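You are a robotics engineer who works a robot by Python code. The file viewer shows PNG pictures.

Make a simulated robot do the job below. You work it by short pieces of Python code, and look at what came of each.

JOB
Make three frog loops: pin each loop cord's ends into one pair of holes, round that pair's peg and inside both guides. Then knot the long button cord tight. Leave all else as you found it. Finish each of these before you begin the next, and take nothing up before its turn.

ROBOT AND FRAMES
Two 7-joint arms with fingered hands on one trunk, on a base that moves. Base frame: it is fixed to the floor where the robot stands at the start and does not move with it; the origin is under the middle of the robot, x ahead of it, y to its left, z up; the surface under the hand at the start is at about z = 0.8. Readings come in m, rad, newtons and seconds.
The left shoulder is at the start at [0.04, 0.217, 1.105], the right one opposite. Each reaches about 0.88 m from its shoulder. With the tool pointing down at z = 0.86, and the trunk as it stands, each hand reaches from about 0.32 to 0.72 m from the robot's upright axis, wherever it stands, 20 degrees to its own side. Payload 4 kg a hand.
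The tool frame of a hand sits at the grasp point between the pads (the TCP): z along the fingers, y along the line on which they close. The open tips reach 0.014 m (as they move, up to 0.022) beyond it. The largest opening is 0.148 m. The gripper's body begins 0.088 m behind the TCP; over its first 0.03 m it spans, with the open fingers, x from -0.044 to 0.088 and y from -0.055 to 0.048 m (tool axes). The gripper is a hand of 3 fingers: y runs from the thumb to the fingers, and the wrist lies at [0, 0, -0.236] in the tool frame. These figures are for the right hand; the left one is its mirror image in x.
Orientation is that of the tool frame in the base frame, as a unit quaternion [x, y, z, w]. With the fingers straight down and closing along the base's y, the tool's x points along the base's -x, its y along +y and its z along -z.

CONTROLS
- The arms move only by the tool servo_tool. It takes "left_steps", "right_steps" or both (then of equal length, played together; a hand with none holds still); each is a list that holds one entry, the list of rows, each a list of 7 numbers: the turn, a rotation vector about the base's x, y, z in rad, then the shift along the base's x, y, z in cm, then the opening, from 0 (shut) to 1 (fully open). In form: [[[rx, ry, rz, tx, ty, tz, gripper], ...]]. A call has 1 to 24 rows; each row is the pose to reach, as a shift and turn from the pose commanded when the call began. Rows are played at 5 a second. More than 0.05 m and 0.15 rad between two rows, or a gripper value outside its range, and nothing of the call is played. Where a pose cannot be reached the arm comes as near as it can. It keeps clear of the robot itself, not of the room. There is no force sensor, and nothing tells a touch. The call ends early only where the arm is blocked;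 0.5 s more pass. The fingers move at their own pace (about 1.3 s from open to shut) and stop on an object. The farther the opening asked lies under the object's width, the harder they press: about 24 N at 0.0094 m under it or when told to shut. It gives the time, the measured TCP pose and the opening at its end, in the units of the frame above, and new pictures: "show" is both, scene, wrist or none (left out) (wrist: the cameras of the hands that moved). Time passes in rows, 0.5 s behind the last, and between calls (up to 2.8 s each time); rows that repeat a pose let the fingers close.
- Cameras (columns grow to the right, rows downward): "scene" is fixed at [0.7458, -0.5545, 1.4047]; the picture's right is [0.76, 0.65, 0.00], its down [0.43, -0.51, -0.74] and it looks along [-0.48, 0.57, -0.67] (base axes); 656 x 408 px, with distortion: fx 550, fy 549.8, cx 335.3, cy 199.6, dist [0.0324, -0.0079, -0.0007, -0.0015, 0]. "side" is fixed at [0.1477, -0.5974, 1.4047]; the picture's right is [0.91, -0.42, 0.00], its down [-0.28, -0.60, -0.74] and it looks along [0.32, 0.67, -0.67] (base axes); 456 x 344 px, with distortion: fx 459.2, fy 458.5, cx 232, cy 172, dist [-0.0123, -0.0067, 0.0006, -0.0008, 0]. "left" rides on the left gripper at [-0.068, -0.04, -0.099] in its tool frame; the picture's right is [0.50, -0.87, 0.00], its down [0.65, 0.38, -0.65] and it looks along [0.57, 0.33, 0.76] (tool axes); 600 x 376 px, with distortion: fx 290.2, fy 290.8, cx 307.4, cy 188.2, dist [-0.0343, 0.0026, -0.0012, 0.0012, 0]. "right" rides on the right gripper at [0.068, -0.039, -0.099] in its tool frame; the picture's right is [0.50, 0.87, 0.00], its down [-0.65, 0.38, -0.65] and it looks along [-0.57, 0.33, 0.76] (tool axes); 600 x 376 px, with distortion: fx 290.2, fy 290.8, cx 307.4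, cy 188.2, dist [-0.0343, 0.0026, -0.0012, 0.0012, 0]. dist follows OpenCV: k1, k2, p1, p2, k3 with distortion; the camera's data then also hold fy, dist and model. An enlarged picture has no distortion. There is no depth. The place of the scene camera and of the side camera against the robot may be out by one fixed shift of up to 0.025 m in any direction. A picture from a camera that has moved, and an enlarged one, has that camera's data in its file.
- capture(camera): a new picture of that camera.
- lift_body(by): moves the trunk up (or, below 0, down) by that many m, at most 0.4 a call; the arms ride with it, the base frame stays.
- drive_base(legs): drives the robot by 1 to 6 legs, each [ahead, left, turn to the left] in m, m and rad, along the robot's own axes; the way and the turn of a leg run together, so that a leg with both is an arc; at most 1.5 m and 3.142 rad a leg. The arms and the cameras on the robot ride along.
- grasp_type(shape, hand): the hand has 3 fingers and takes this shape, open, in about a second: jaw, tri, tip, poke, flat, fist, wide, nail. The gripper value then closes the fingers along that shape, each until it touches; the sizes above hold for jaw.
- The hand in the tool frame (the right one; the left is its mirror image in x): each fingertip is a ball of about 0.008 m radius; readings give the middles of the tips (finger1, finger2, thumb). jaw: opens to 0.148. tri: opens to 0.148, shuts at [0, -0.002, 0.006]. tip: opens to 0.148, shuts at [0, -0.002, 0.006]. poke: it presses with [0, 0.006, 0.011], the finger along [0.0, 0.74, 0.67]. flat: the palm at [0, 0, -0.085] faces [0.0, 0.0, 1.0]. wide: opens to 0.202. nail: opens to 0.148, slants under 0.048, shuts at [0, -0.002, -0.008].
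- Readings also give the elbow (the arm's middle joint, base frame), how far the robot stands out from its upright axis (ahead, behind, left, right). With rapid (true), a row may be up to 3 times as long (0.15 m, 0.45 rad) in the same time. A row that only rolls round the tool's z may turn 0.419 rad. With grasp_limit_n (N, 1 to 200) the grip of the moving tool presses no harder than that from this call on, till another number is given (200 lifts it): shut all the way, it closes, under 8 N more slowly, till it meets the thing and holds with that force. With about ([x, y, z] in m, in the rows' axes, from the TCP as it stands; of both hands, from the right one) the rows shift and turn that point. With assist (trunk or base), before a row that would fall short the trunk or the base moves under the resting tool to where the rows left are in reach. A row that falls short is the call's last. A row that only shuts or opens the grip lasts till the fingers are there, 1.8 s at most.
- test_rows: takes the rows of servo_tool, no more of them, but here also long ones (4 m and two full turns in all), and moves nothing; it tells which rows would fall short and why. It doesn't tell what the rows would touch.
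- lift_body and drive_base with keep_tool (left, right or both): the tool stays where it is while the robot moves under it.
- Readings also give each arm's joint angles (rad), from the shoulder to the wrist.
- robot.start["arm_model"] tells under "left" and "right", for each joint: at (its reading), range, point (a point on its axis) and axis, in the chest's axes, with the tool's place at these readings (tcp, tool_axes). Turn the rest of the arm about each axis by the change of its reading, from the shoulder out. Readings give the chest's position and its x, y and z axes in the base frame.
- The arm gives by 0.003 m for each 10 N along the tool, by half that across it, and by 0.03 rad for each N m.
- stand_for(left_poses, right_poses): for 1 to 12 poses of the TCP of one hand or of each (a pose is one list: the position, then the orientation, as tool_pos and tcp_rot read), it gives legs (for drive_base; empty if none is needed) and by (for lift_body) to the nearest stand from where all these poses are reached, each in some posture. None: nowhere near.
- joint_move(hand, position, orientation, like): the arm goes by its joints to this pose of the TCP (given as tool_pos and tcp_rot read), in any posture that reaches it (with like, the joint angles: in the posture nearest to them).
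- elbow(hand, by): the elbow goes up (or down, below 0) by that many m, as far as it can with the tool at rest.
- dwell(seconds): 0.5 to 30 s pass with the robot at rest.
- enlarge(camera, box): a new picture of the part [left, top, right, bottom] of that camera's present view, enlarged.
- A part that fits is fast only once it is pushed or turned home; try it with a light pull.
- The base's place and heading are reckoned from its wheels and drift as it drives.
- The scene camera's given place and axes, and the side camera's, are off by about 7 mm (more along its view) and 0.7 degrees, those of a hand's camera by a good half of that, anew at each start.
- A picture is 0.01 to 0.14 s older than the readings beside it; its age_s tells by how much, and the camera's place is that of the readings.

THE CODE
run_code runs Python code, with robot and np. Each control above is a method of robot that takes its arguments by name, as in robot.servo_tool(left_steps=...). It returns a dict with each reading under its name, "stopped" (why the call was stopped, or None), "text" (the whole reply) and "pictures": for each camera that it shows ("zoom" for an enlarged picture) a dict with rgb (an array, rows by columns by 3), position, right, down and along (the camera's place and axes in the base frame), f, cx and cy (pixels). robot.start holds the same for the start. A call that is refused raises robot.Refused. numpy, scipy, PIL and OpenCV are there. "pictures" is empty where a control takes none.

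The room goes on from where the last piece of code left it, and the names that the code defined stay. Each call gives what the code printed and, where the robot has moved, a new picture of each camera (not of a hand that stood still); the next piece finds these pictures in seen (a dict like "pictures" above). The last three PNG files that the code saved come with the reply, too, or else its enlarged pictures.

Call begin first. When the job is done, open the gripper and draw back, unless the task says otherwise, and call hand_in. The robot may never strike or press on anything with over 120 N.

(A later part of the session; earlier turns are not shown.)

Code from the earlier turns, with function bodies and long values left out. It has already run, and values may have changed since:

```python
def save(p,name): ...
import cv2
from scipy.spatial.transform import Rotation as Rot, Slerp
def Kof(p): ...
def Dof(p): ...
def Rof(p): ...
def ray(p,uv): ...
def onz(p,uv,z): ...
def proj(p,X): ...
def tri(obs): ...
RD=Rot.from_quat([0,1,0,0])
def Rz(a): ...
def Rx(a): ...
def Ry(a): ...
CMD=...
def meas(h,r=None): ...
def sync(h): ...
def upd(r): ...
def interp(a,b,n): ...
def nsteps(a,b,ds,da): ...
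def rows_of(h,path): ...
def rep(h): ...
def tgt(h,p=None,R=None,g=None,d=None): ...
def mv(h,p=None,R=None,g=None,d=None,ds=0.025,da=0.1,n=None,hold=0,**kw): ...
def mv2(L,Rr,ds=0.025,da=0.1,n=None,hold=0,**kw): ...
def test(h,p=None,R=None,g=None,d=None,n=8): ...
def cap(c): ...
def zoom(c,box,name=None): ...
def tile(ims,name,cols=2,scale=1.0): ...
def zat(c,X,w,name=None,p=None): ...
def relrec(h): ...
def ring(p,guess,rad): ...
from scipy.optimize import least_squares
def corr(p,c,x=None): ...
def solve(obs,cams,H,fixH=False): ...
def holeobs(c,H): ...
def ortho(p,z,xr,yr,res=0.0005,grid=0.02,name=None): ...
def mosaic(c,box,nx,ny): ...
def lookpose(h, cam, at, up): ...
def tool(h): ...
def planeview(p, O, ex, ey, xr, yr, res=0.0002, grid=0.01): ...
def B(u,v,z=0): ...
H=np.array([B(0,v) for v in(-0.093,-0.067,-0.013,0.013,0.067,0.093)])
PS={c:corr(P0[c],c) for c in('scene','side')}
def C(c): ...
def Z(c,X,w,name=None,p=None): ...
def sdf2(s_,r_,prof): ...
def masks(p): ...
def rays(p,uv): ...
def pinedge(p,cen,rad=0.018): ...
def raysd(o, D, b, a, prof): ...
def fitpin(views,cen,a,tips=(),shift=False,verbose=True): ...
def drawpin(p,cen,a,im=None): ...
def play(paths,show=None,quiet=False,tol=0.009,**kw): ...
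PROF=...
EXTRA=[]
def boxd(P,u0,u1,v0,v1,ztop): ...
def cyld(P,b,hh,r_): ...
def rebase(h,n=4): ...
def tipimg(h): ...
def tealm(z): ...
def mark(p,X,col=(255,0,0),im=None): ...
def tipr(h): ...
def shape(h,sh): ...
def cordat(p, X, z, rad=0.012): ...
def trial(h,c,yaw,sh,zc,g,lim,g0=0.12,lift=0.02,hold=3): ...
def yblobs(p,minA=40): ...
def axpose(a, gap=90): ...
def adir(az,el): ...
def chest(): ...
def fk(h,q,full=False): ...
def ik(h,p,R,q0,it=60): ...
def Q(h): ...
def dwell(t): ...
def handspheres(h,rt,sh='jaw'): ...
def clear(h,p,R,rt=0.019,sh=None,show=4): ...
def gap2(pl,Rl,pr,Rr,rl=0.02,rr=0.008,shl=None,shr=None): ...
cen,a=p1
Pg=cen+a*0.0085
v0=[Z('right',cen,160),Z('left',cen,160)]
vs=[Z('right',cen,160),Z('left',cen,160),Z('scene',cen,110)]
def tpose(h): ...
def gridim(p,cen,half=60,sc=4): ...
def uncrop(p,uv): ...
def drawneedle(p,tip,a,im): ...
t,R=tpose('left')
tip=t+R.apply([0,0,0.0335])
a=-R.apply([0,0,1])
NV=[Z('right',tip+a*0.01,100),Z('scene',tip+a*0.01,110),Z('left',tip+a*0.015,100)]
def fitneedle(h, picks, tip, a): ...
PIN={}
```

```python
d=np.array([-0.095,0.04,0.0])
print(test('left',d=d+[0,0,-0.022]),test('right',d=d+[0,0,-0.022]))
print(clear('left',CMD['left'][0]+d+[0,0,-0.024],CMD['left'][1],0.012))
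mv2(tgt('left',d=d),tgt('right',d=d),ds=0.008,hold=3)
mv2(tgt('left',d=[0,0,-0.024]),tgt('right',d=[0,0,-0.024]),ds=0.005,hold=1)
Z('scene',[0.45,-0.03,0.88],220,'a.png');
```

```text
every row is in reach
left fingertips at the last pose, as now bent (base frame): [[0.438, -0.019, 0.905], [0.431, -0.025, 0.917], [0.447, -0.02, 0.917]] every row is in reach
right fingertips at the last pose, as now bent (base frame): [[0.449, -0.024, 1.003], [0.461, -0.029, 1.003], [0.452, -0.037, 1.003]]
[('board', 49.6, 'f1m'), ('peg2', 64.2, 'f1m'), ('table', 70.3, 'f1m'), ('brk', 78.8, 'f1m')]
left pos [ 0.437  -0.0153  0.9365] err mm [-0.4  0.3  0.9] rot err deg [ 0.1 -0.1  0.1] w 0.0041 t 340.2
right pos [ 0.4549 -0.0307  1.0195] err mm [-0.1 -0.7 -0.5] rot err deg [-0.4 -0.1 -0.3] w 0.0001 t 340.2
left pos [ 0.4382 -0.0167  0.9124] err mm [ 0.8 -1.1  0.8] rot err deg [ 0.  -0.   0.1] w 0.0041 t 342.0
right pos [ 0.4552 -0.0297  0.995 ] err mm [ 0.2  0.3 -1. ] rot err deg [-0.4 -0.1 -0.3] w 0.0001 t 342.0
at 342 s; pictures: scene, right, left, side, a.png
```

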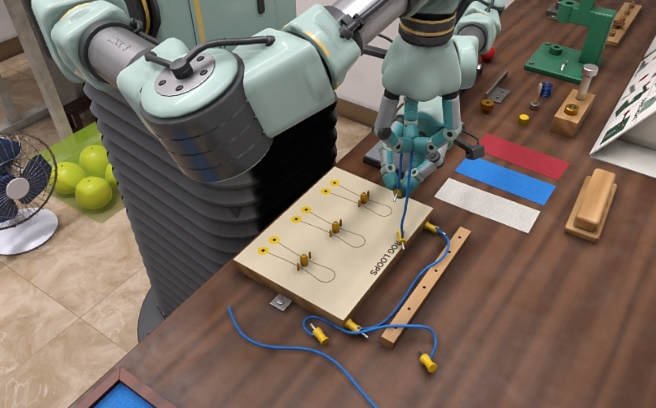

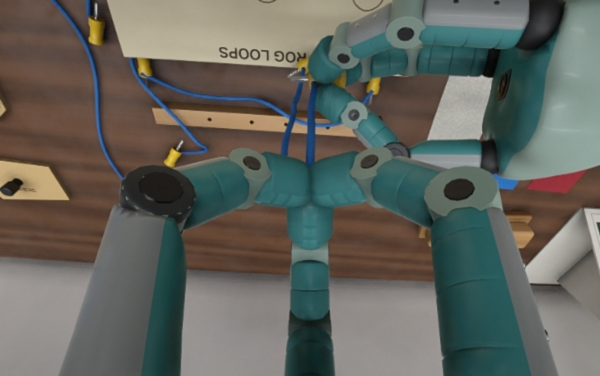

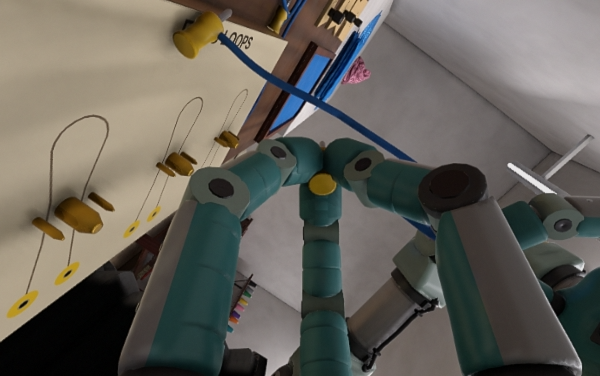

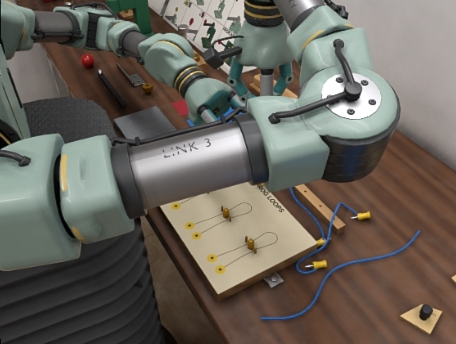

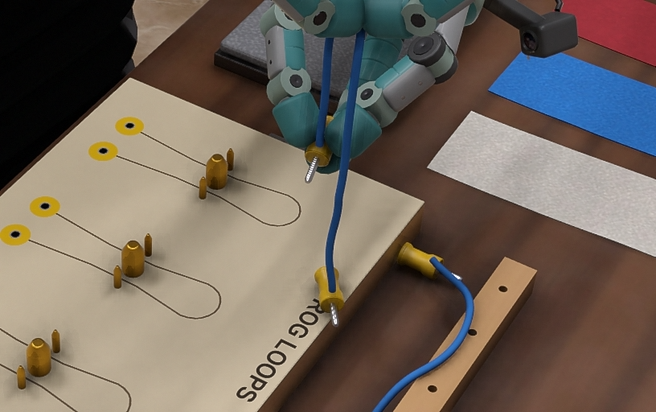

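```python
mv2(tgt('left',d=[-0.02,0.005,0]),tgt('right',d=[-0.025,-0.02,-0.002]),ds=0.006,quiet=True)
mv('right',d=[0,-0.055,-0.055],ds=0.008,quiet=True); print(gap2(*meas('left'),*meas('right'),0.012))
mv('right',g=0.15,hold=2,quiet=True)
mv('right',d=[0.0,-0.03,0.06],quiet=True)
mv('right',[0.45,-0.25,1.02],Rz(60)*RD,quiet=True)
def pinpose(h,tipw,yaw):
    tp,ax=PIN[h]; R=Rz(yaw)*RD; w=R.apply(ax); v=np.cross(w,[0,0,-1]); R=Rot.from_rotvec(v/np.linalg.norm(v)*np.arcsin(np.linalg.norm(v)))*R
    return np.array(tipw)-R.apply(tp),R
p_,R_=pinpose('left',H[5]+[0,0,0.05],156); print(p_,test('left',p_,R_,n=20))
Z('scene',[0.42,-0.03,0.86],220,'a.png');
```

```text
(52.4, 'f2tip', 'f1j')
[0.2961 0.0088 0.9016] left hand would fall short: row 6, 7, 8, 9, 10, 11, 12, 13 (row 6: joint 4 at its end (1 is at the shoulder); short by 0.004 m and 0.035 rad; another posture of the arm reaches the last pose; with assist the robot looks for a place from which the rows are in reach)
left fingertips at the last pose, as now bent (base frame): [[0.288, 0.007, 0.897], [0.301, 0.0, 0.897], [0.3, 0.016, 0.897]]
at 353 s; pictures: scene, right, left, side, a.png
```

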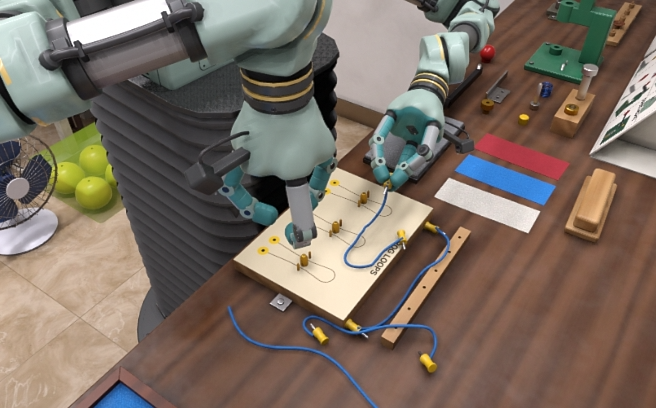

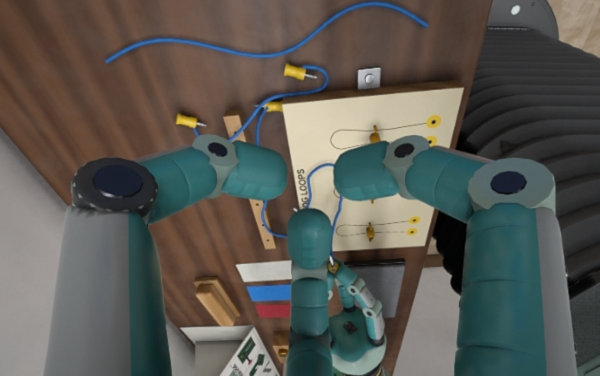

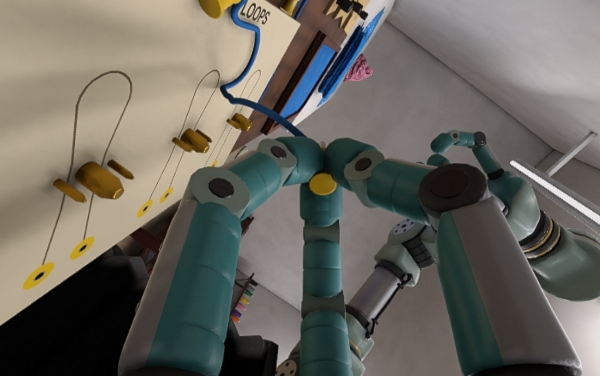

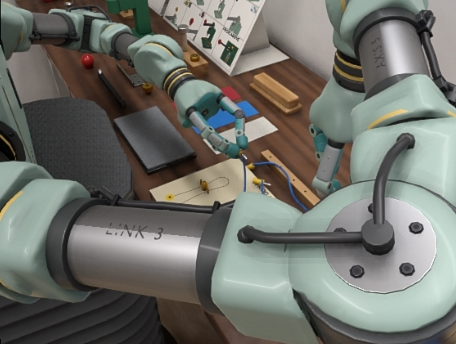

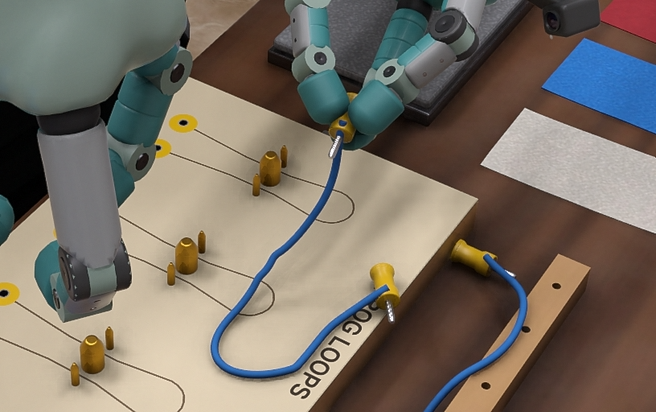

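```python
def okmv(h,p,R,n=16,**kw):
    t=test(h,p,R,n=n)
    if not t.startswith('every'): raise RuntimeError(t)
    return mv(h,p,R,**kw)
mv('right',[0.45,-0.30,1.03],Rz(60)*RD,quiet=True)
p_,R_=pinpose('left',B(0.12,0.095,0.055),156)
okmv('left',p_,R_,ds=0.012,da=0.08,quiet=True)
p_,R_=pinpose('left',H[5]+[0,0,0.035],156)
okmv('left',p_,R_,ds=0.012,quiet=True)
p_,R_=pinpose('left',H[5]+[0,0,0.012],156); print(clear('left',p_-[0,0,0.026],R_,0.011))
okmv('left',p_,R_,ds=0.006,hold=2)
zs=[Z('scene',H[5]+[0,0,0.012],110),Z('left',H[5]+[0,0,0.005],100),Z('side',H[5]+[0,0,0.012],76)]
tile([mark(z,[H[5],H[5]+[0,0,0.012],H[5]+[0,0,0.026]]) for z in zs],'a.png')
```

```text
[('board', 0.7, 'f2tip'), ('table', 21.4, 'f2tip'), ('peg2', 34.3, 'f2m'), ('brk', 46.9, 'f2tip')]
left pos [0.2954 0.0077 0.8657] err mm [-0.7 -1.1  2.1] rot err deg [ 0.1 -0.1 -0.3] w 0.0041 t 364.7
at 365 s; pictures: scene, right, left, side, a.png
```

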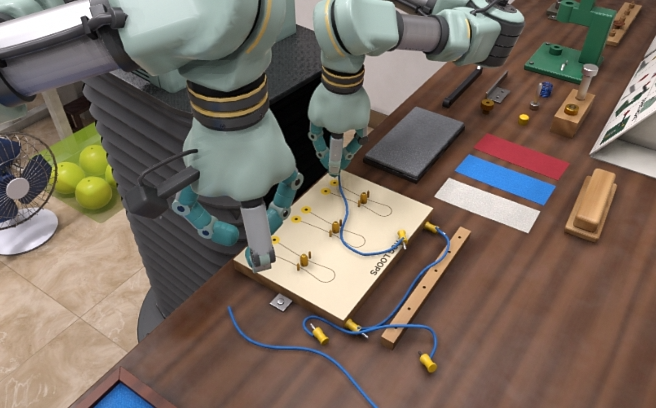

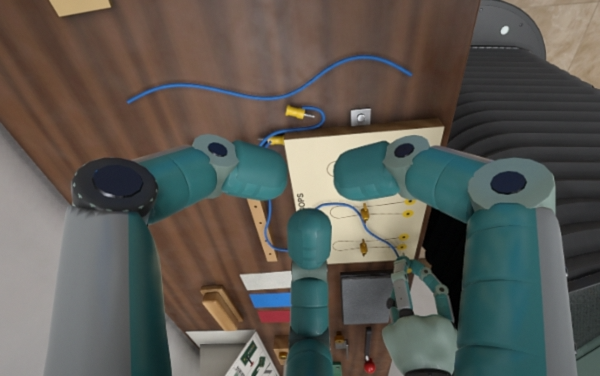

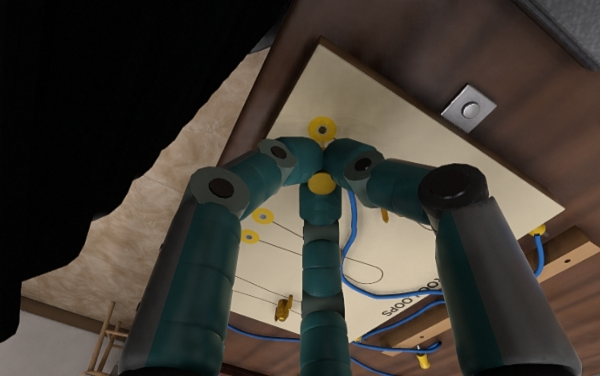

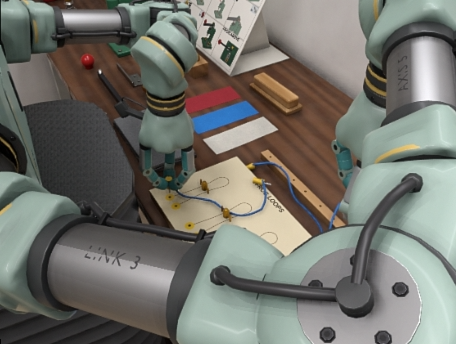

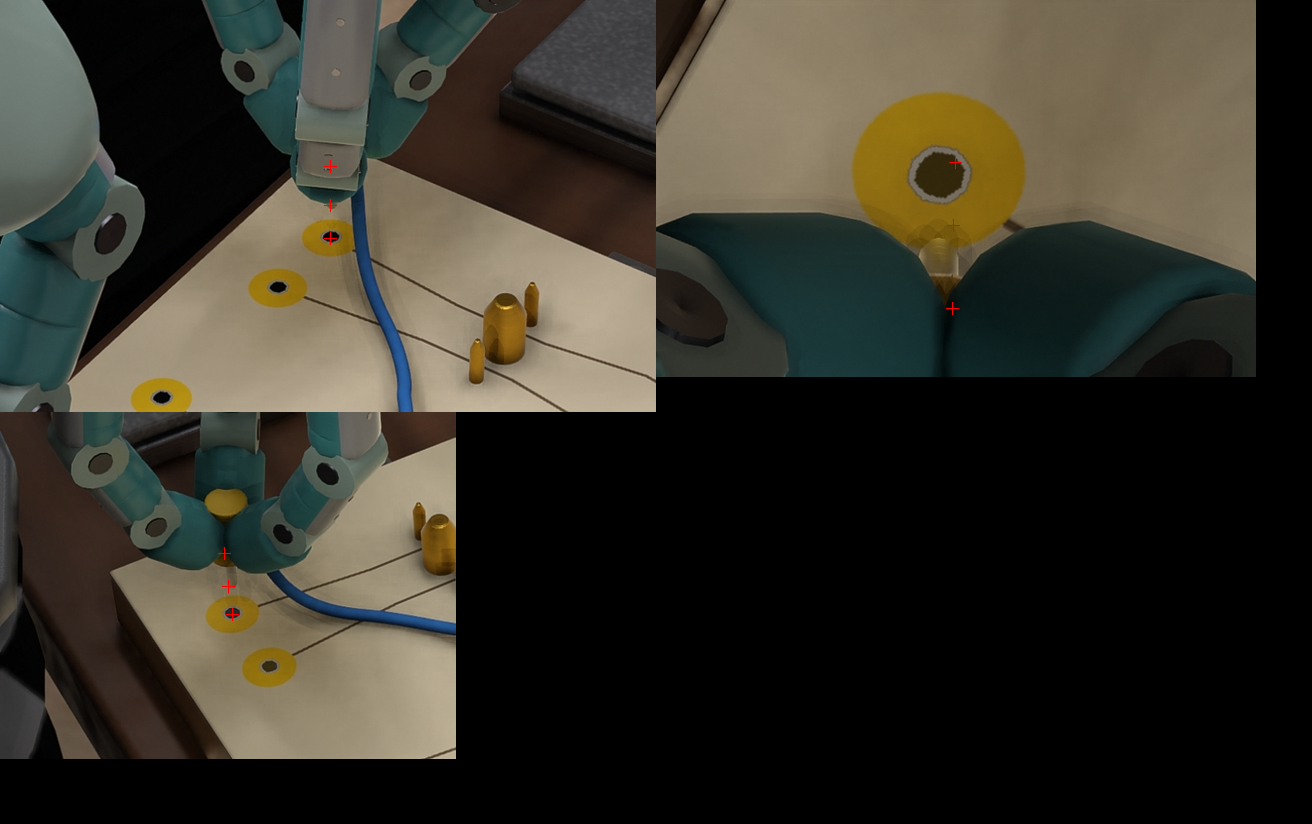

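```python
def enh(im):
    lab=cv2.cvtColor(im,cv2.COLOR_RGB2LAB); lab[...,0]=cv2.createCLAHE(3.0,(2,2)).apply(lab[...,0]); return cv2.cvtColor(lab,cv2.COLOR_LAB2RGB)
def holeviews(k,hgt,cams=('scene','side','left'),name='a.png',axis=True):
    global HV
    HV=[];ims=[]
    for c in cams:
        z=Z(c,H[k]+[0,0,hgt/2+0.003],{'scene':109,'side':76}.get(c,100))
        dep=(H[k]-z['position'])@z['along']; b=ring(z,proj(z,H[k]),z['f']*0.0085/dep)
        z['off']=np.zeros(2) if (b is None) else b[1]-proj(z,H[k])
        z['cx']+=z['off'][0]; z['cy']+=z['off'][1]
        half=int(0.012*z['f']/dep); half=min(half,170); sc=480/(2*half)
        im=enh(gridim(z,H[k]+[0,0,hgt/2+0.002],half,sc)); x0,y0,sc=z['crop']
        if axis:
            for hh in np.arange(0,hgt+0.0121,0.002):
                u=((proj(z,H[k]+[0,0,hh])+.5-[x0,y0])*sc-.5).round().astype(int); cv2.circle(im,tuple(map(int,u)),2 if abs(hh-hgt)>0.0011 else 4,(255,0,0),-1 if abs(hh-hgt)>0.0011 else 1)
        print(c,'ring' if b else 'no ring',np.round(z['off'],1),'px/mm',round(z['f']/dep/1000*sc,1))
        HV.append(z); ims.append(im)
    tile(ims,name,cols=3)
mv('left',d=[0,0,-0.006],ds=0.003,hold=2)
holeviews(5,0.006)
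```

```text
left pos [0.2959 0.0076 0.8588] err mm [-0.2 -1.2  1.2] rot err deg [ 0.1 -0.1 -0.3] w 0.0041 t 365.8
scene no ring [0. 0.] px/mm 20.1
side no ring [0. 0.] px/mm 20.1
left no ring [0. 0.] px/mm 20.1
at 366 s; pictures: scene, left, side, a.png
```

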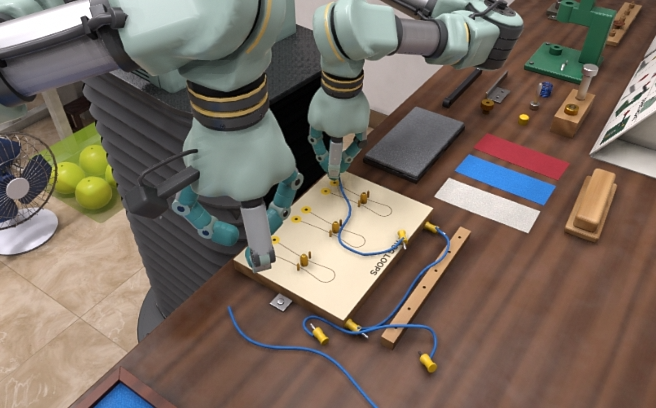

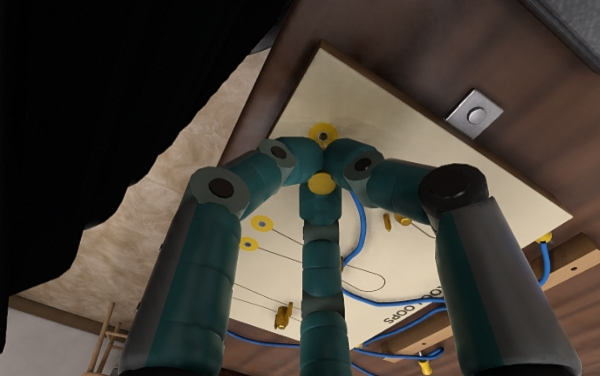

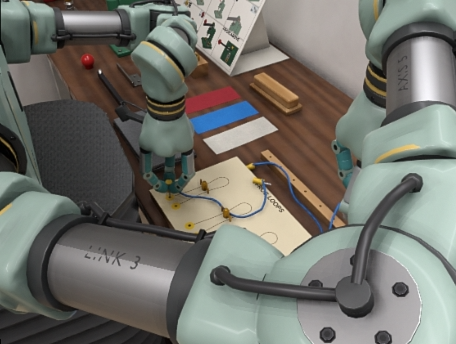

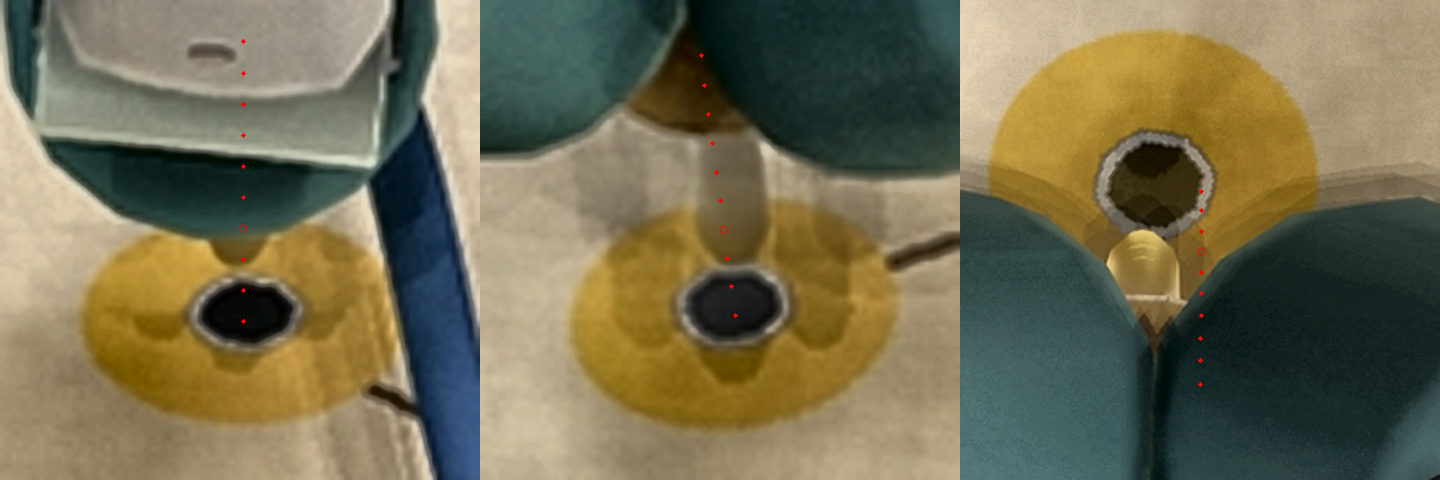

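```python
def tipoff(k,picks):
    obs=[]
    for z,(hu,tu) in zip(HV,picks):
        if hu is None: continue
        obs.append((z,uncrop(z,tu)-uncrop(z,hu)+proj(z,H[k])))
    X,e=tri(obs); print('tip - hole mm',np.round((X-H[k])*1000,2),np.round(np.array(e)*1000,2)); return X-H[k]
off=tipoff(5,[((246,313),(239,253)),((254,306),(254,252)),((195,185),(182,247))])
```

```text
tip - hole mm [ 0.14 -0.96  4.61] [0.16 0.03 0.14]
at 366 s; pictures: none, as the robot has not moved
```

```python
mv('left',d=[-off[0],-off[1],-0.002],n=2,hold=1,quiet=True)
mv('left',d=[0,0,-0.0056],ds=0.0015,hold=1); print(tipr('left'))
holeviews(5,0.0)
```

```text
left pos [0.2961 0.0088 0.8515] err mm [ 0.2 -1.   1.5] rot err deg [ 0.1 -0.1 -0.3] w 0.0041 t 367.9
(array([7.6, 8.7, 8. ]), array([5.2, 5.6, 5.3]), 0.0041)
scene no ring [0. 0.] px/mm 20.1
side no ring [0. 0.] px/mm 20.1
left no ring [0. 0.] px/mm 20.0
at 368 s; pictures: scene, left, side, a.png
```

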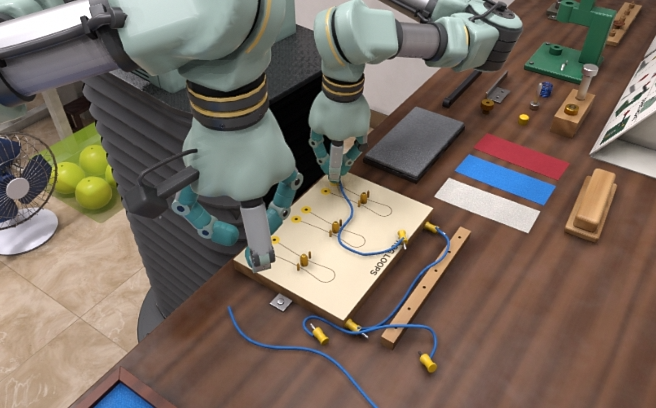

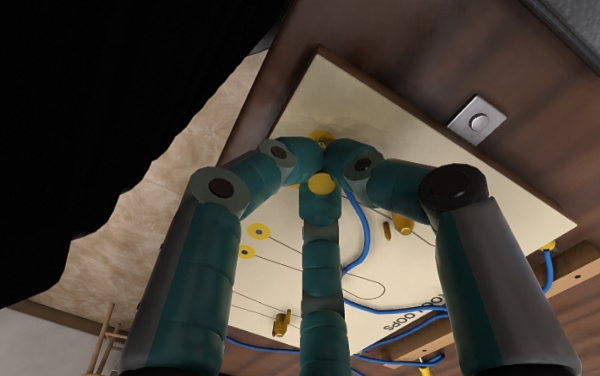

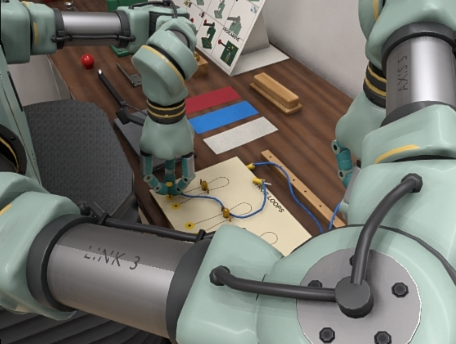

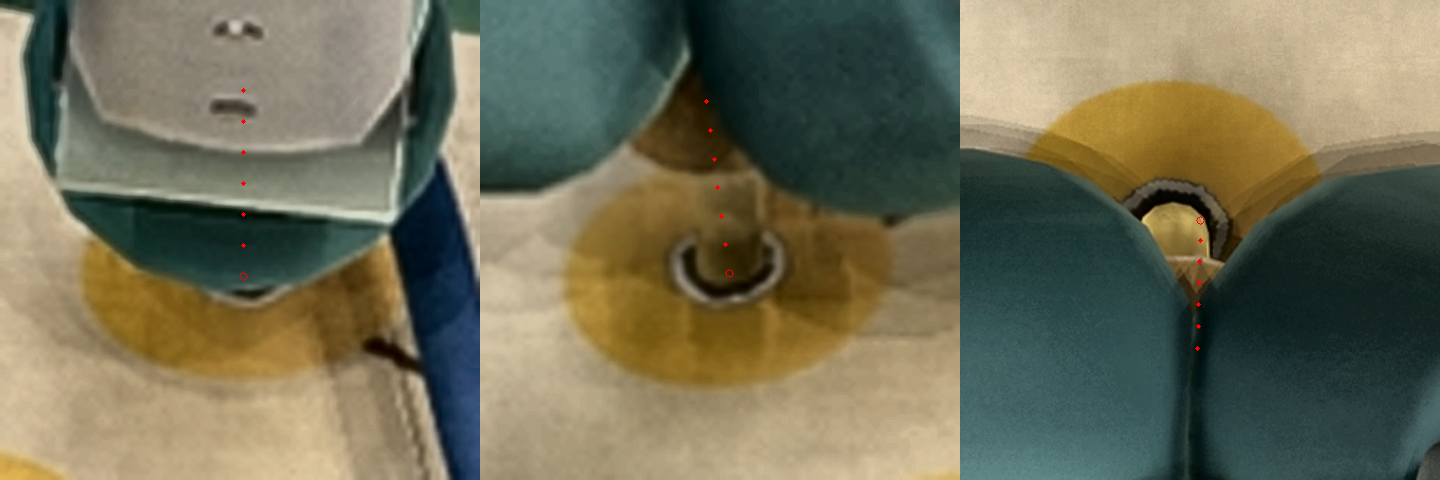

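```python
def topface(h):
    z=zoom(h,[270,140,370,203] if h=='left' else [260,140,360,203]); b=sorted(yblobs(z,300),key=lambda b:-b[0][1]); return z,(b[0] if b else None)
ims=[]
z,b=topface('left'); print(b)
for dz in(0.004,0.004,0.002,0.0015,0.0015):
    mv('left',d=[0,0,-dz],ds=0.0015,hold=1); z,b=topface('left'); print(b,tipr('left')); ims.append(Z('side',H[5]+[0,0,0.008],76))
tile(ims+[z],'a.png',cols=3,scale=0.8)
```

```text
(array([150.6, 278.3]), np.int32(1200))
left pos [0.296  0.0091 0.8479] err mm [ 0.1 -0.7  1.9] rot err deg [ 0.   0.1 -0.3] w 0.0042 t 368.7
(array([136.4, 293.2]), np.int32(2785)) (array([7.6, 8.7, 8. ]), array([5.2, 5.6, 5.3]), 0.0042)
left pos [0.2966 0.0084 0.8455] err mm [ 0.7 -1.4  3.5] rot err deg [ 0.   0.1 -0.3] w 0.004 t 369.6
(array([128.9, 302.7]), np.int32(3680)) (array([7.6, 8.7, 8. ]), array([5.2, 5.6, 5.3]), 0.004)
left pos [0.2955 0.0086 0.8441] err mm [-0.4 -1.2  4.1] rot err deg [ 0.   0.1 -0.3] w 0.0041 t 370.3
(array([126.2, 307. ]), np.int32(4121)) (array([7.6, 7.7, 8. ]), array([5.2, 4.7, 5.3]), 0.0041)
left pos [0.2957 0.0095 0.8424] err mm [-0.2 -0.3  3.9] rot err deg [ 0.1 -0.1 -0.3] w 0.0042 t 371.0
(array([121.7, 313.8]), np.int32(4985)) (array([7.6, 7.7, 8. ]), array([5.2, 4.7, 5.3]), 0.0042)
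left pos [0.2946 0.0088 0.8407] err mm [-1.3 -1.   3.7] rot err deg [ 0.   0.1 -0.3] w 0.0042 t 371.7
(array([124. , 319.6]), np.int32(6352)) (array([7.6, 9. , 8. ]), array([5.2, 5. , 5.3]), 0.0042)
at 372 s; pictures: scene, left, side, a.png
```

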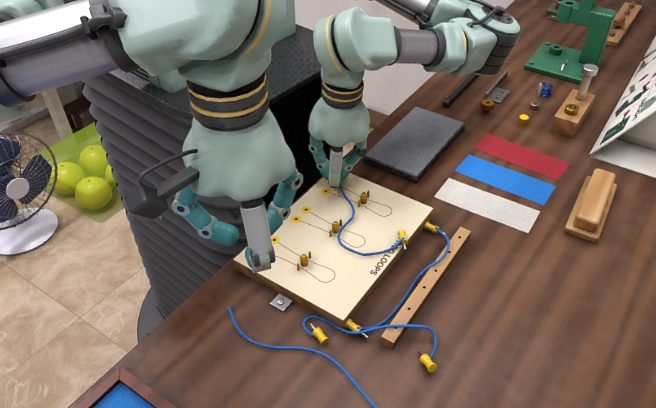

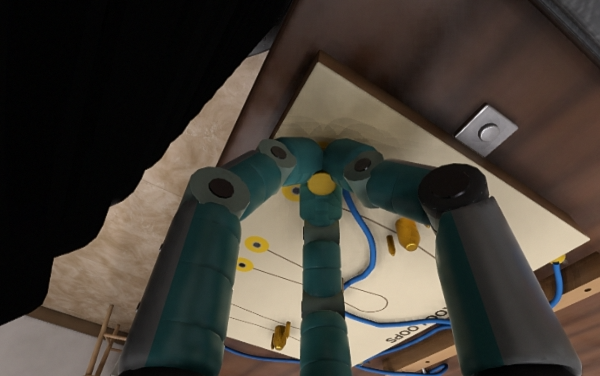

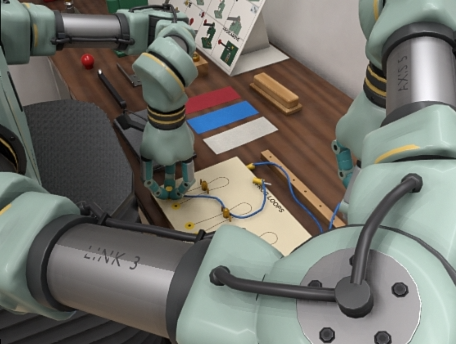

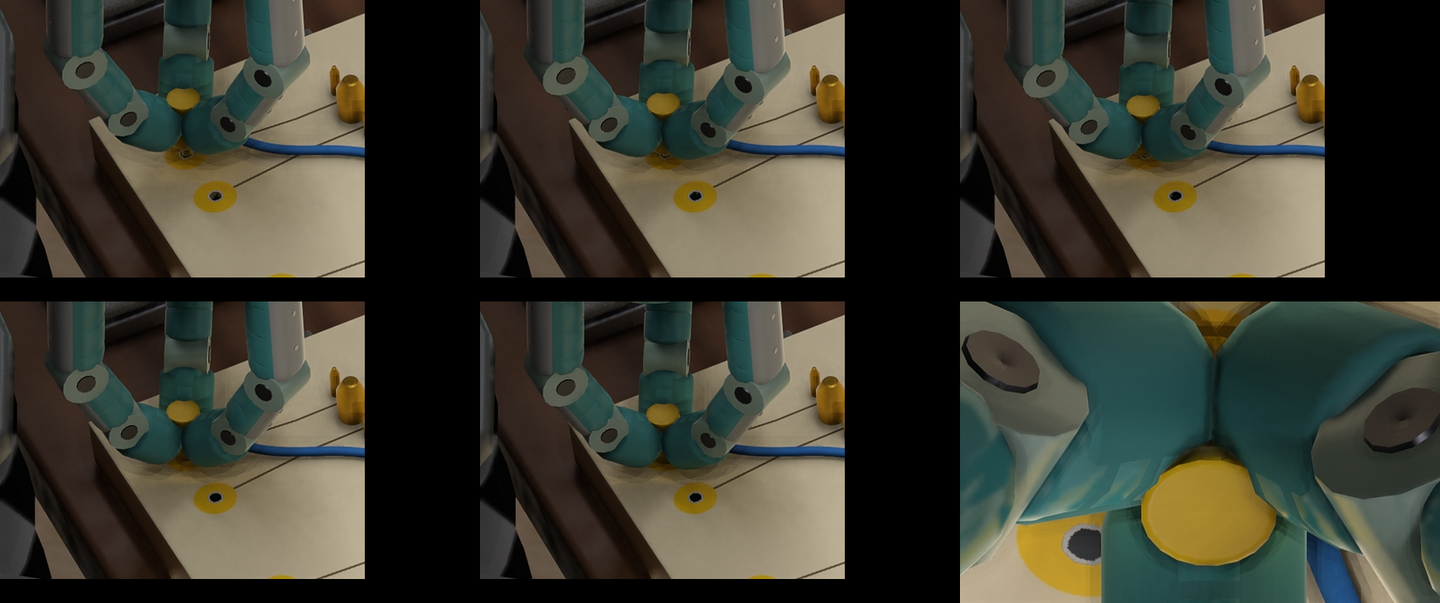

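```python
def pintop(k,c='side'):
    # height of the pin's top face over the board, from the top edge of the yellow disc
    z=Z(c,H[k]+[0,0,0.015],76 if c=='side' else 109); yel,_,_=masks(z); u=proj(z,H[k]+[0,0,0.022]).round().astype(int)
    col=yel[u[1]-45:u[1]+25,u[0]-2:u[0]+3].mean(1)>0.5
    v=u[1]-45+np.argmax(col); o,d=ray(z,(u[0],v)); away=np.r_[d[:2],0]/np.linalg.norm(d[:2])
    t=((H[k]+away*0.0059-o)@away)/(d@away); return round(float((o+d*t)[2]-0.821)*1000,1)
print(pintop(5))
for dz in(0.0015,0.0015,0.0015):
    mv('left',d=[0,0,-dz],ds=0.0015,hold=1); print(pintop(5),tipr('left'))
Z('side',H[5]+[0,0,0.008],76,'a.png');
```

```text
21.4
left pos [0.2946 0.0075 0.8404] err mm [-1.3 -2.3  4.9] rot err deg [-0.  -0.  -0.3] w 0.0043 t 372.2
20.6 (array([7.6, 9. , 8. ]), array([5.2, 5. , 5.3]), 0.0043)
left pos [0.2946 0.0078 0.8402] err mm [-1.3 -2.   6.2] rot err deg [-0.1 -0.  -0.3] w 0.0046 t 372.7
20.6 (array([7.6, 9. , 8. ]), array([5.2, 5. , 5.3]), 0.0046)
left pos [0.2944 0.0078 0.84  ] err mm [-1.5 -2.   7.5] rot err deg [-0.1 -0.1 -0.1] w 0.005 t 373.6
20.6 (array([8.3, 9. , 8. ]), array([5.1, 5. , 5.3]), 0.005)
at 374 s; pictures: scene, side, a.png
```

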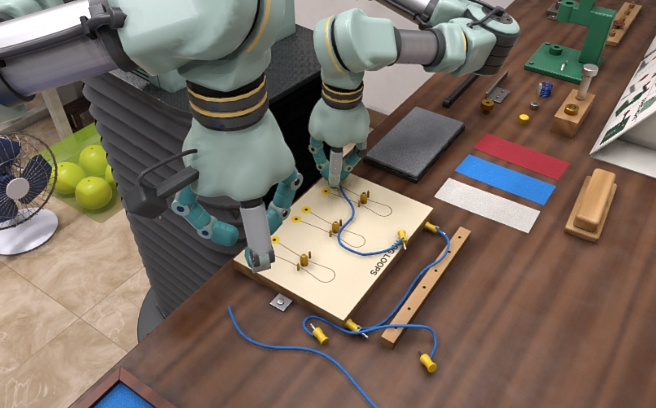

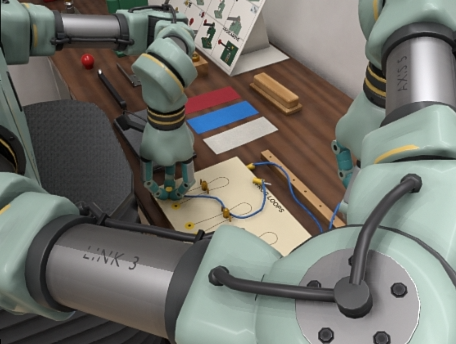

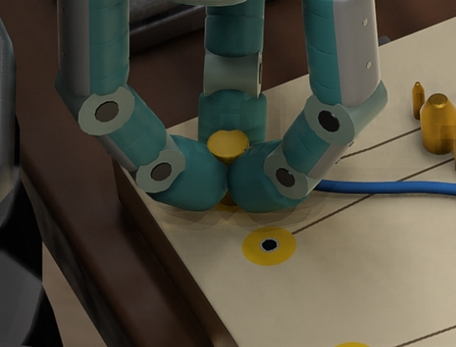

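```python
mv('left',d=[0,0,0.0055],ds=0.003,hold=1,quiet=True)
mv('left',g=0.14,hold=2,quiet=True)
mv('left',d=[0,0,0.04],ds=0.008)
vs=[Z('side',H[5]+[0,0,0.01],76),Z('scene',H[5]+[0,0,0.01],109),Z('left',H[5]+[0,0,0.01],120)]
pn=fitpin(vs[:2],H[5]+[0,0,0.011],[0,0,1]); print(pn[0]-H[5])
tile(vs+[Z('scene',B(0.09,0.02),200)],'a.png')
```

```text
left pos [0.2962 0.0098 0.88  ] err mm [0.3 0.  2. ] rot err deg [-0.  -0.2 -0.3] w 0.0201 t 378.1
pin centre [0.2942 0.0081 0.8313] axis(up) [0.0281 0.2011 0.9792] az 82 el 78.3 mad 0.49 [102, 97]
[ 0.0003 -0.0006  0.0103]
at 378 s; pictures: scene, left, side, a.png
```

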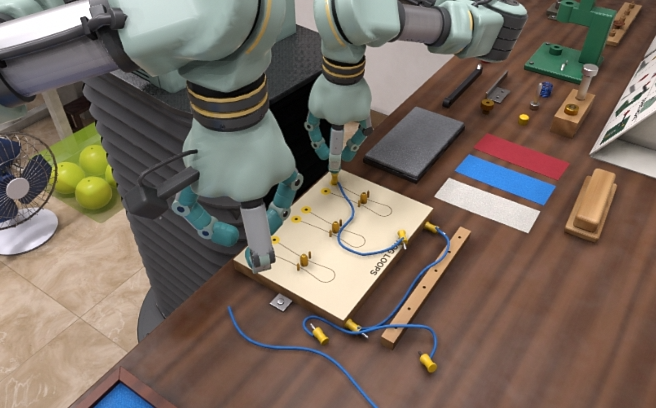

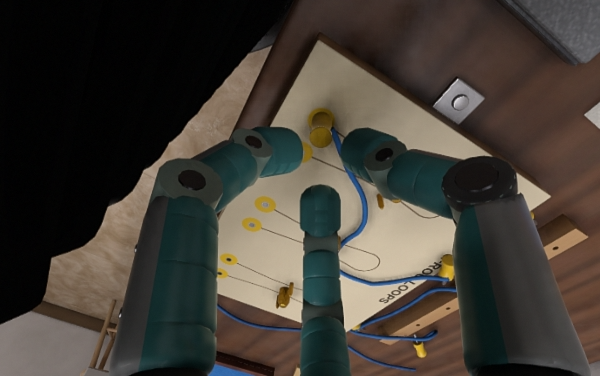

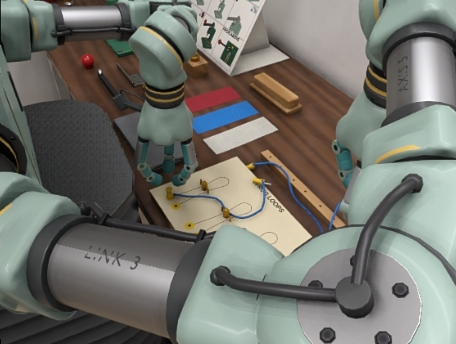

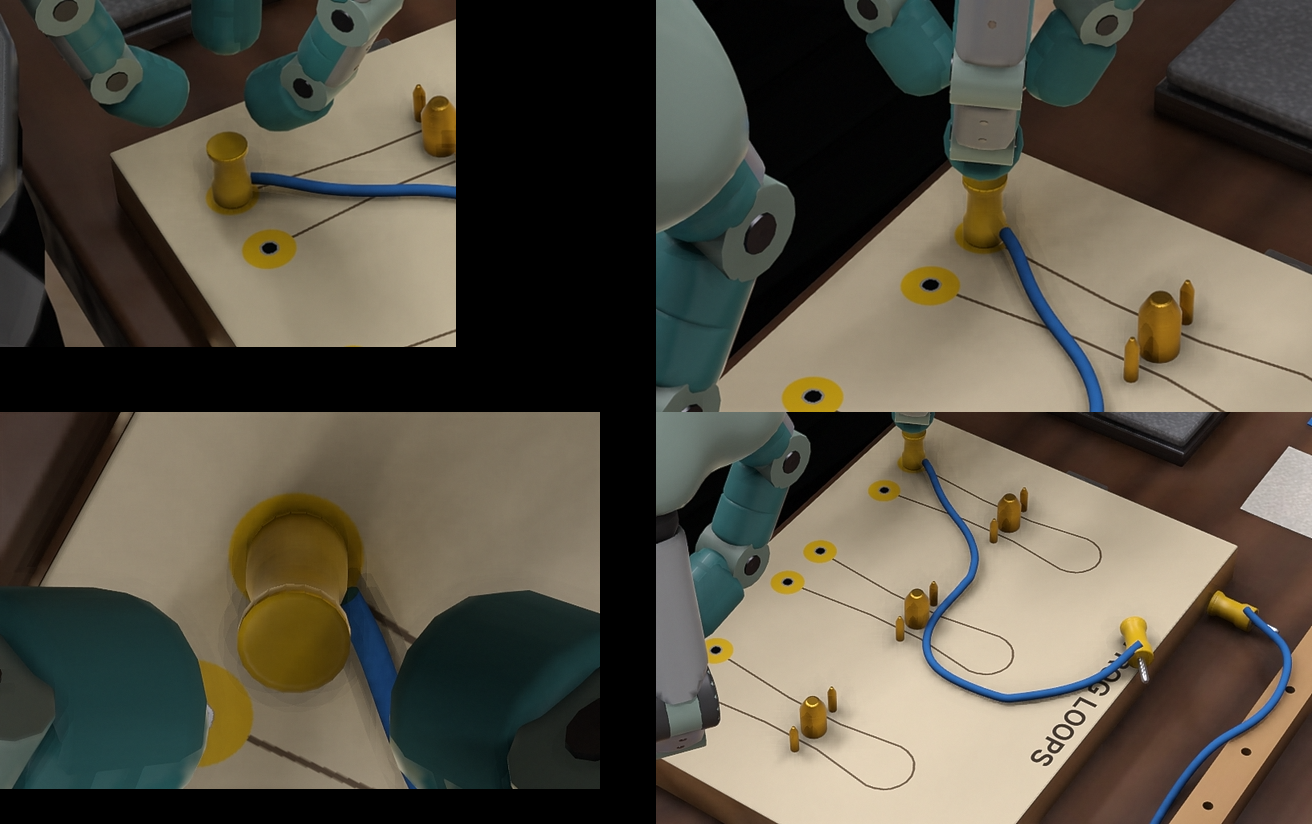

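```python
EXTRA.append(('pin5',H[5],0.0215,0.0062))
mv('left',[0.36,0.03,0.94],quiet=True); mv('left',[0.42,0.14,0.99],Rz(140)*RD,quiet=True)
mv('right',[0.45,-0.33,1.03],quiet=True)
def smap(z,xr,yr,name='a.png',res=0.0003,grid=0.01,cam='scene',n=2):
    p=PS[cam] if cam in PS else C(cam); u=proj(p,[[x,y,z] for x in xr for y in yr]); Hh,W=p['rgb'].shape[:2]
    box=[max(u[:,0].min(),0),max(u[:,1].min(),0),min(u[:,0].max(),W-4),min(u[:,1].max(),Hh-4)]
    M=mosaic(cam,box,n,n); ortho(M,z,xr,yr,res,grid,name); return M
M=smap(0.823,[0.28,0.50],[-0.14,0.06])
```

```text
at 382 s; pictures: scene, right, left, side, a.png
```

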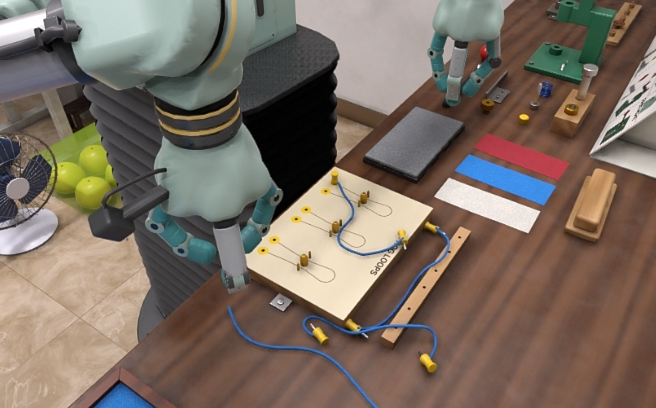

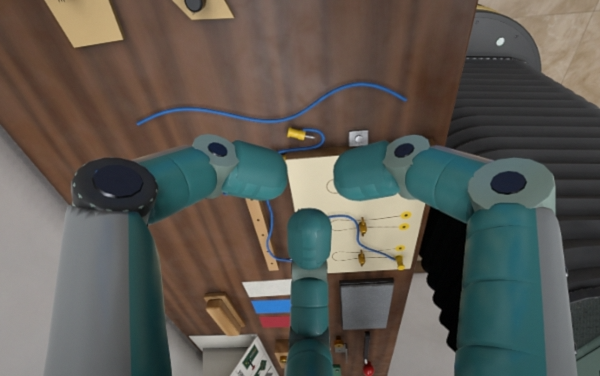

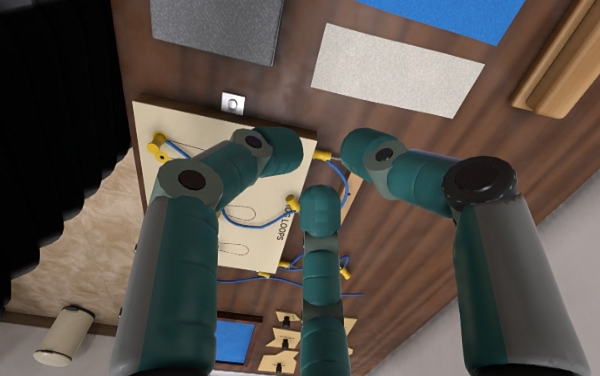

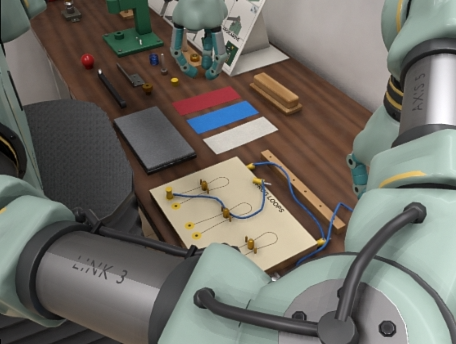

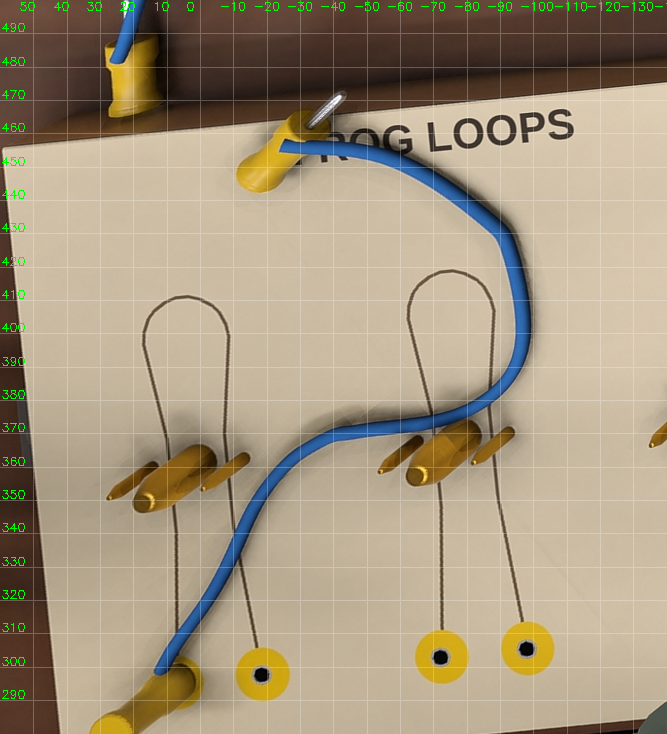

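```python
for pos in([0.405,-0.03,0.888],[0.385,-0.07,0.888]):
    for az in(45,70,90,110):
        Rg=axpose(adir(az,20),-30); print(pos,az,test('left',pos,Rg,n=20).split('\n')[0][:130],clear('left',np.array(pos),Rg,0.02,show=2))
def cordpick(h,c,yaw,zs,lim=5,lift=0.02,g0=0.12,press=0.0,up=0.03):
    R=Rz(yaw)*RD; G=np.array([c[0],c[1],zs+0.0012-press])+R.apply([0,0.002,0])
    print(clear(h,G,R,0.017,'nail'))
    if np.linalg.norm(CMD[h][0][:2]-G[:2])>0.03: okmv(h,[G[0],G[1],max(G[2]+0.06,0.88)],R,g=g0,quiet=True)
    mv(h,G+[0,0,up],R,g=g0,hold=2,quiet=True,grasp_limit_n=lim)
    e=(meas(h)[0]+tool(h)[0])/2-CMD[h][0]; print('offset',e*1000)
    mv(h,G+[0,0,0.004],ds=0.01,quiet=True); mv(h,G,ds=0.003,hold=1,quiet=True); z0=meas(h)[0][2]
    mv(h,g=0,hold=3,quiet=True); a=tipr(h); z1=meas(h)[0][2]
    if lift: mv(h,d=[0,0,lift],ds=0.004,quiet=True)
    print('z',z0,z1,*a)
c,az=cordat(Z('scene',[0.436,-0.083,0.823],110),[0.436,-0.083],0.823,0.008); print(c,az)
cordpick('right',c,az,0.821)
tile([Z('scene',c,130),Z('right',meas('right')[0],220)],'a.png')
```

```text
[0.405, -0.03, 0.888] 45 every row is in reach [('board', 21.1, 'f1m'), ('table', 41.8, 'f1m')]
[0.405, -0.03, 0.888] 70 every row is in reach [('board', 21.1, 'f1m'), ('peg2', 41.5, 'f1d')]
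[0.405, -0.03, 0.888] 90 every row is in reach [('board', 21.1, 'f1m'), ('peg2', 32.4, 'f1m')]
[0.405, -0.03, 0.888] 110 every row is in reach [('peg2', 16.7, 'f1m'), ('board', 21.1, 'f1m')]
[0.385, -0.07, 0.888] 45 every row is in reach [('peg1', 18.3, 'f1tip'), ('board', 21.1, 'f1m')]
[0.385, -0.07, 0.888] 70 every row is in reach [('peg1', 18.1, 'f1tip'), ('board', 21.1, 'f1m')]
[0.385, -0.07, 0.888] 90 every row is in reach [('peg2', 13.6, 'f1m'), ('peg1', 17.9, 'f1tip')]
[0.385, -0.07, 0.888] 110 every row is in reach [('peg2', 5.6, 'f1m'), ('peg1', 17.1, 'f1d')]
[ 0.4365 -0.0834  0.823 ] 51.06858474795085
[('board', -1.3, 'f1tip'), ('peg1', 15.0, 'f1m'), ('table', 19.4, 'f1tip'), ('brk', 22.7, 'f1j')]
offset [ 1.1126 -1.8003 -0.8216]
z 0.8223 0.8233 [9.1 8.2 7.7] [-6.7 -6.5 -6.8] 0.0002
at 391 s; pictures: scene, right, side, a.png
```

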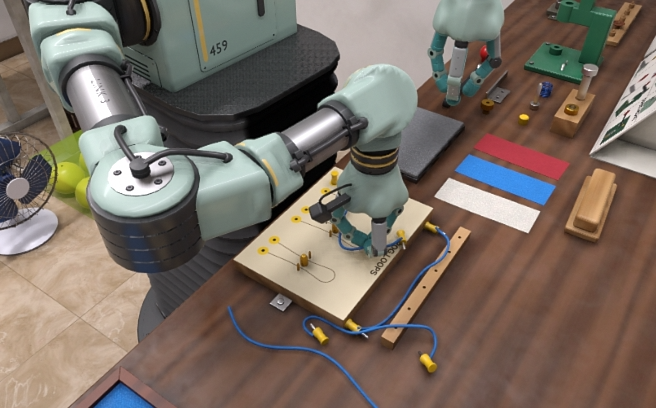

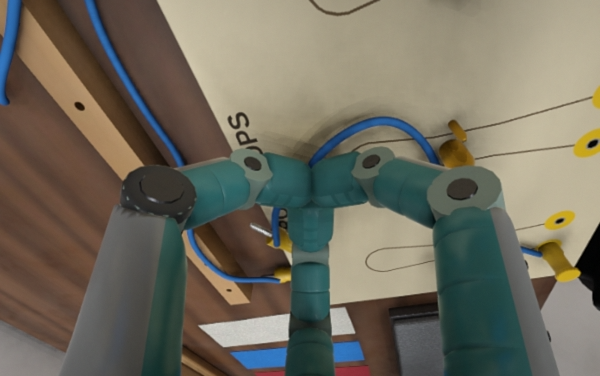

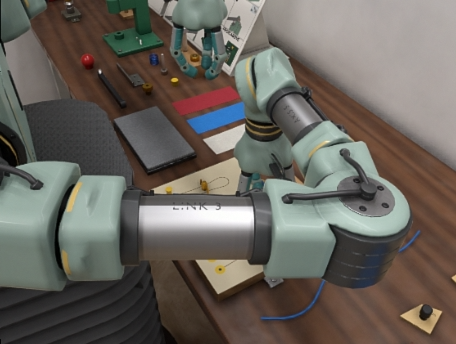

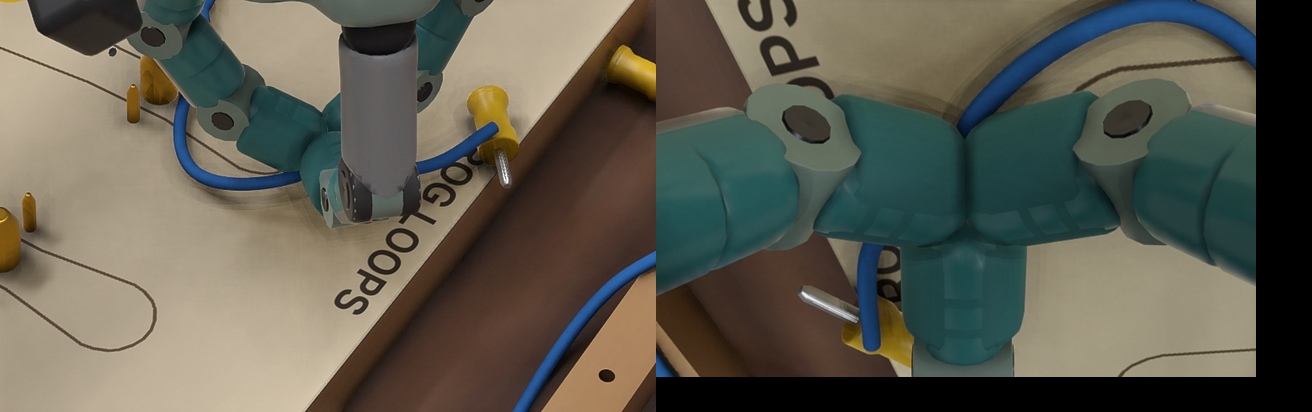

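```python
mv('right',[0.445,-0.055,0.875],ds=0.008,quiet=True)
mv('right',[0.44,-0.045,0.90],ds=0.006,quiet=True)
mv('right',[0.408,-0.035,0.948],ds=0.006,hold=6)
def findpin(h,drop,rad=0.03):
    # the pin hanging about 'drop' below hand h: pair yellow blobs of the scene and hand cameras
    t=meas(h)[0]-[0,0,drop]; s1=Z('scene',t,200); r1=C(h); best=None
    for ua,A in yblobs(s1,150):
        for ub,Bq in yblobs(r1,60):
            X,e=tri([(s1,ua),(r1,ub)]); d=np.linalg.norm(X-t)
            if e[0]<0.005 and d<rad and(best is None or e[0]+0.1*d<best[0]): best=(e[0]+0.1*d,X)
    if best is None: print('no pin found'); return t,None,[s1,r1]
    X=best[1]; vs=[Z('scene',X,109),Z(h,X,140)]
    fits=[]
    for az in range(0,360,90):
        pn=fitpin(vs,X,adir(az,18),verbose=False)
        sc=np.mean([np.minimum(np.abs(raysd(v['position'],rays(v,e),pn[0]-pn[1]*0.011,pn[1],PROF)),0.001).mean() for v in vs for e in[pinedge(v,pn[0])] if len(e)>5] or [1])+0.001*abs(pn[1][2]-0.3)
        fits.append((sc,pn))
    pn=fitpin(vs,*min(fits,key=lambda f:f[0])[1]); return pn[0],pn[1],vs
cen,a,vs=findpin('right',0.06)
tile([drawpin(v,cen,a) if a is not None else v['rgb'] for v in vs],'a.png')
```

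```text
right pos [ 0.4066 -0.0353  0.9466] err mm [-1.4 -0.3 -1.4] rot err deg [-0.2 -0.4 -0.4] w 0.0002 t 398.3
pin centre [ 0.4236 -0.034   0.8919] axis(up) [ 0.97   -0.1346  0.2023] az -8 el 11.7 mad 0.33 [109, 108]
at 398 s; pictures: scene, right, side, a.png
```

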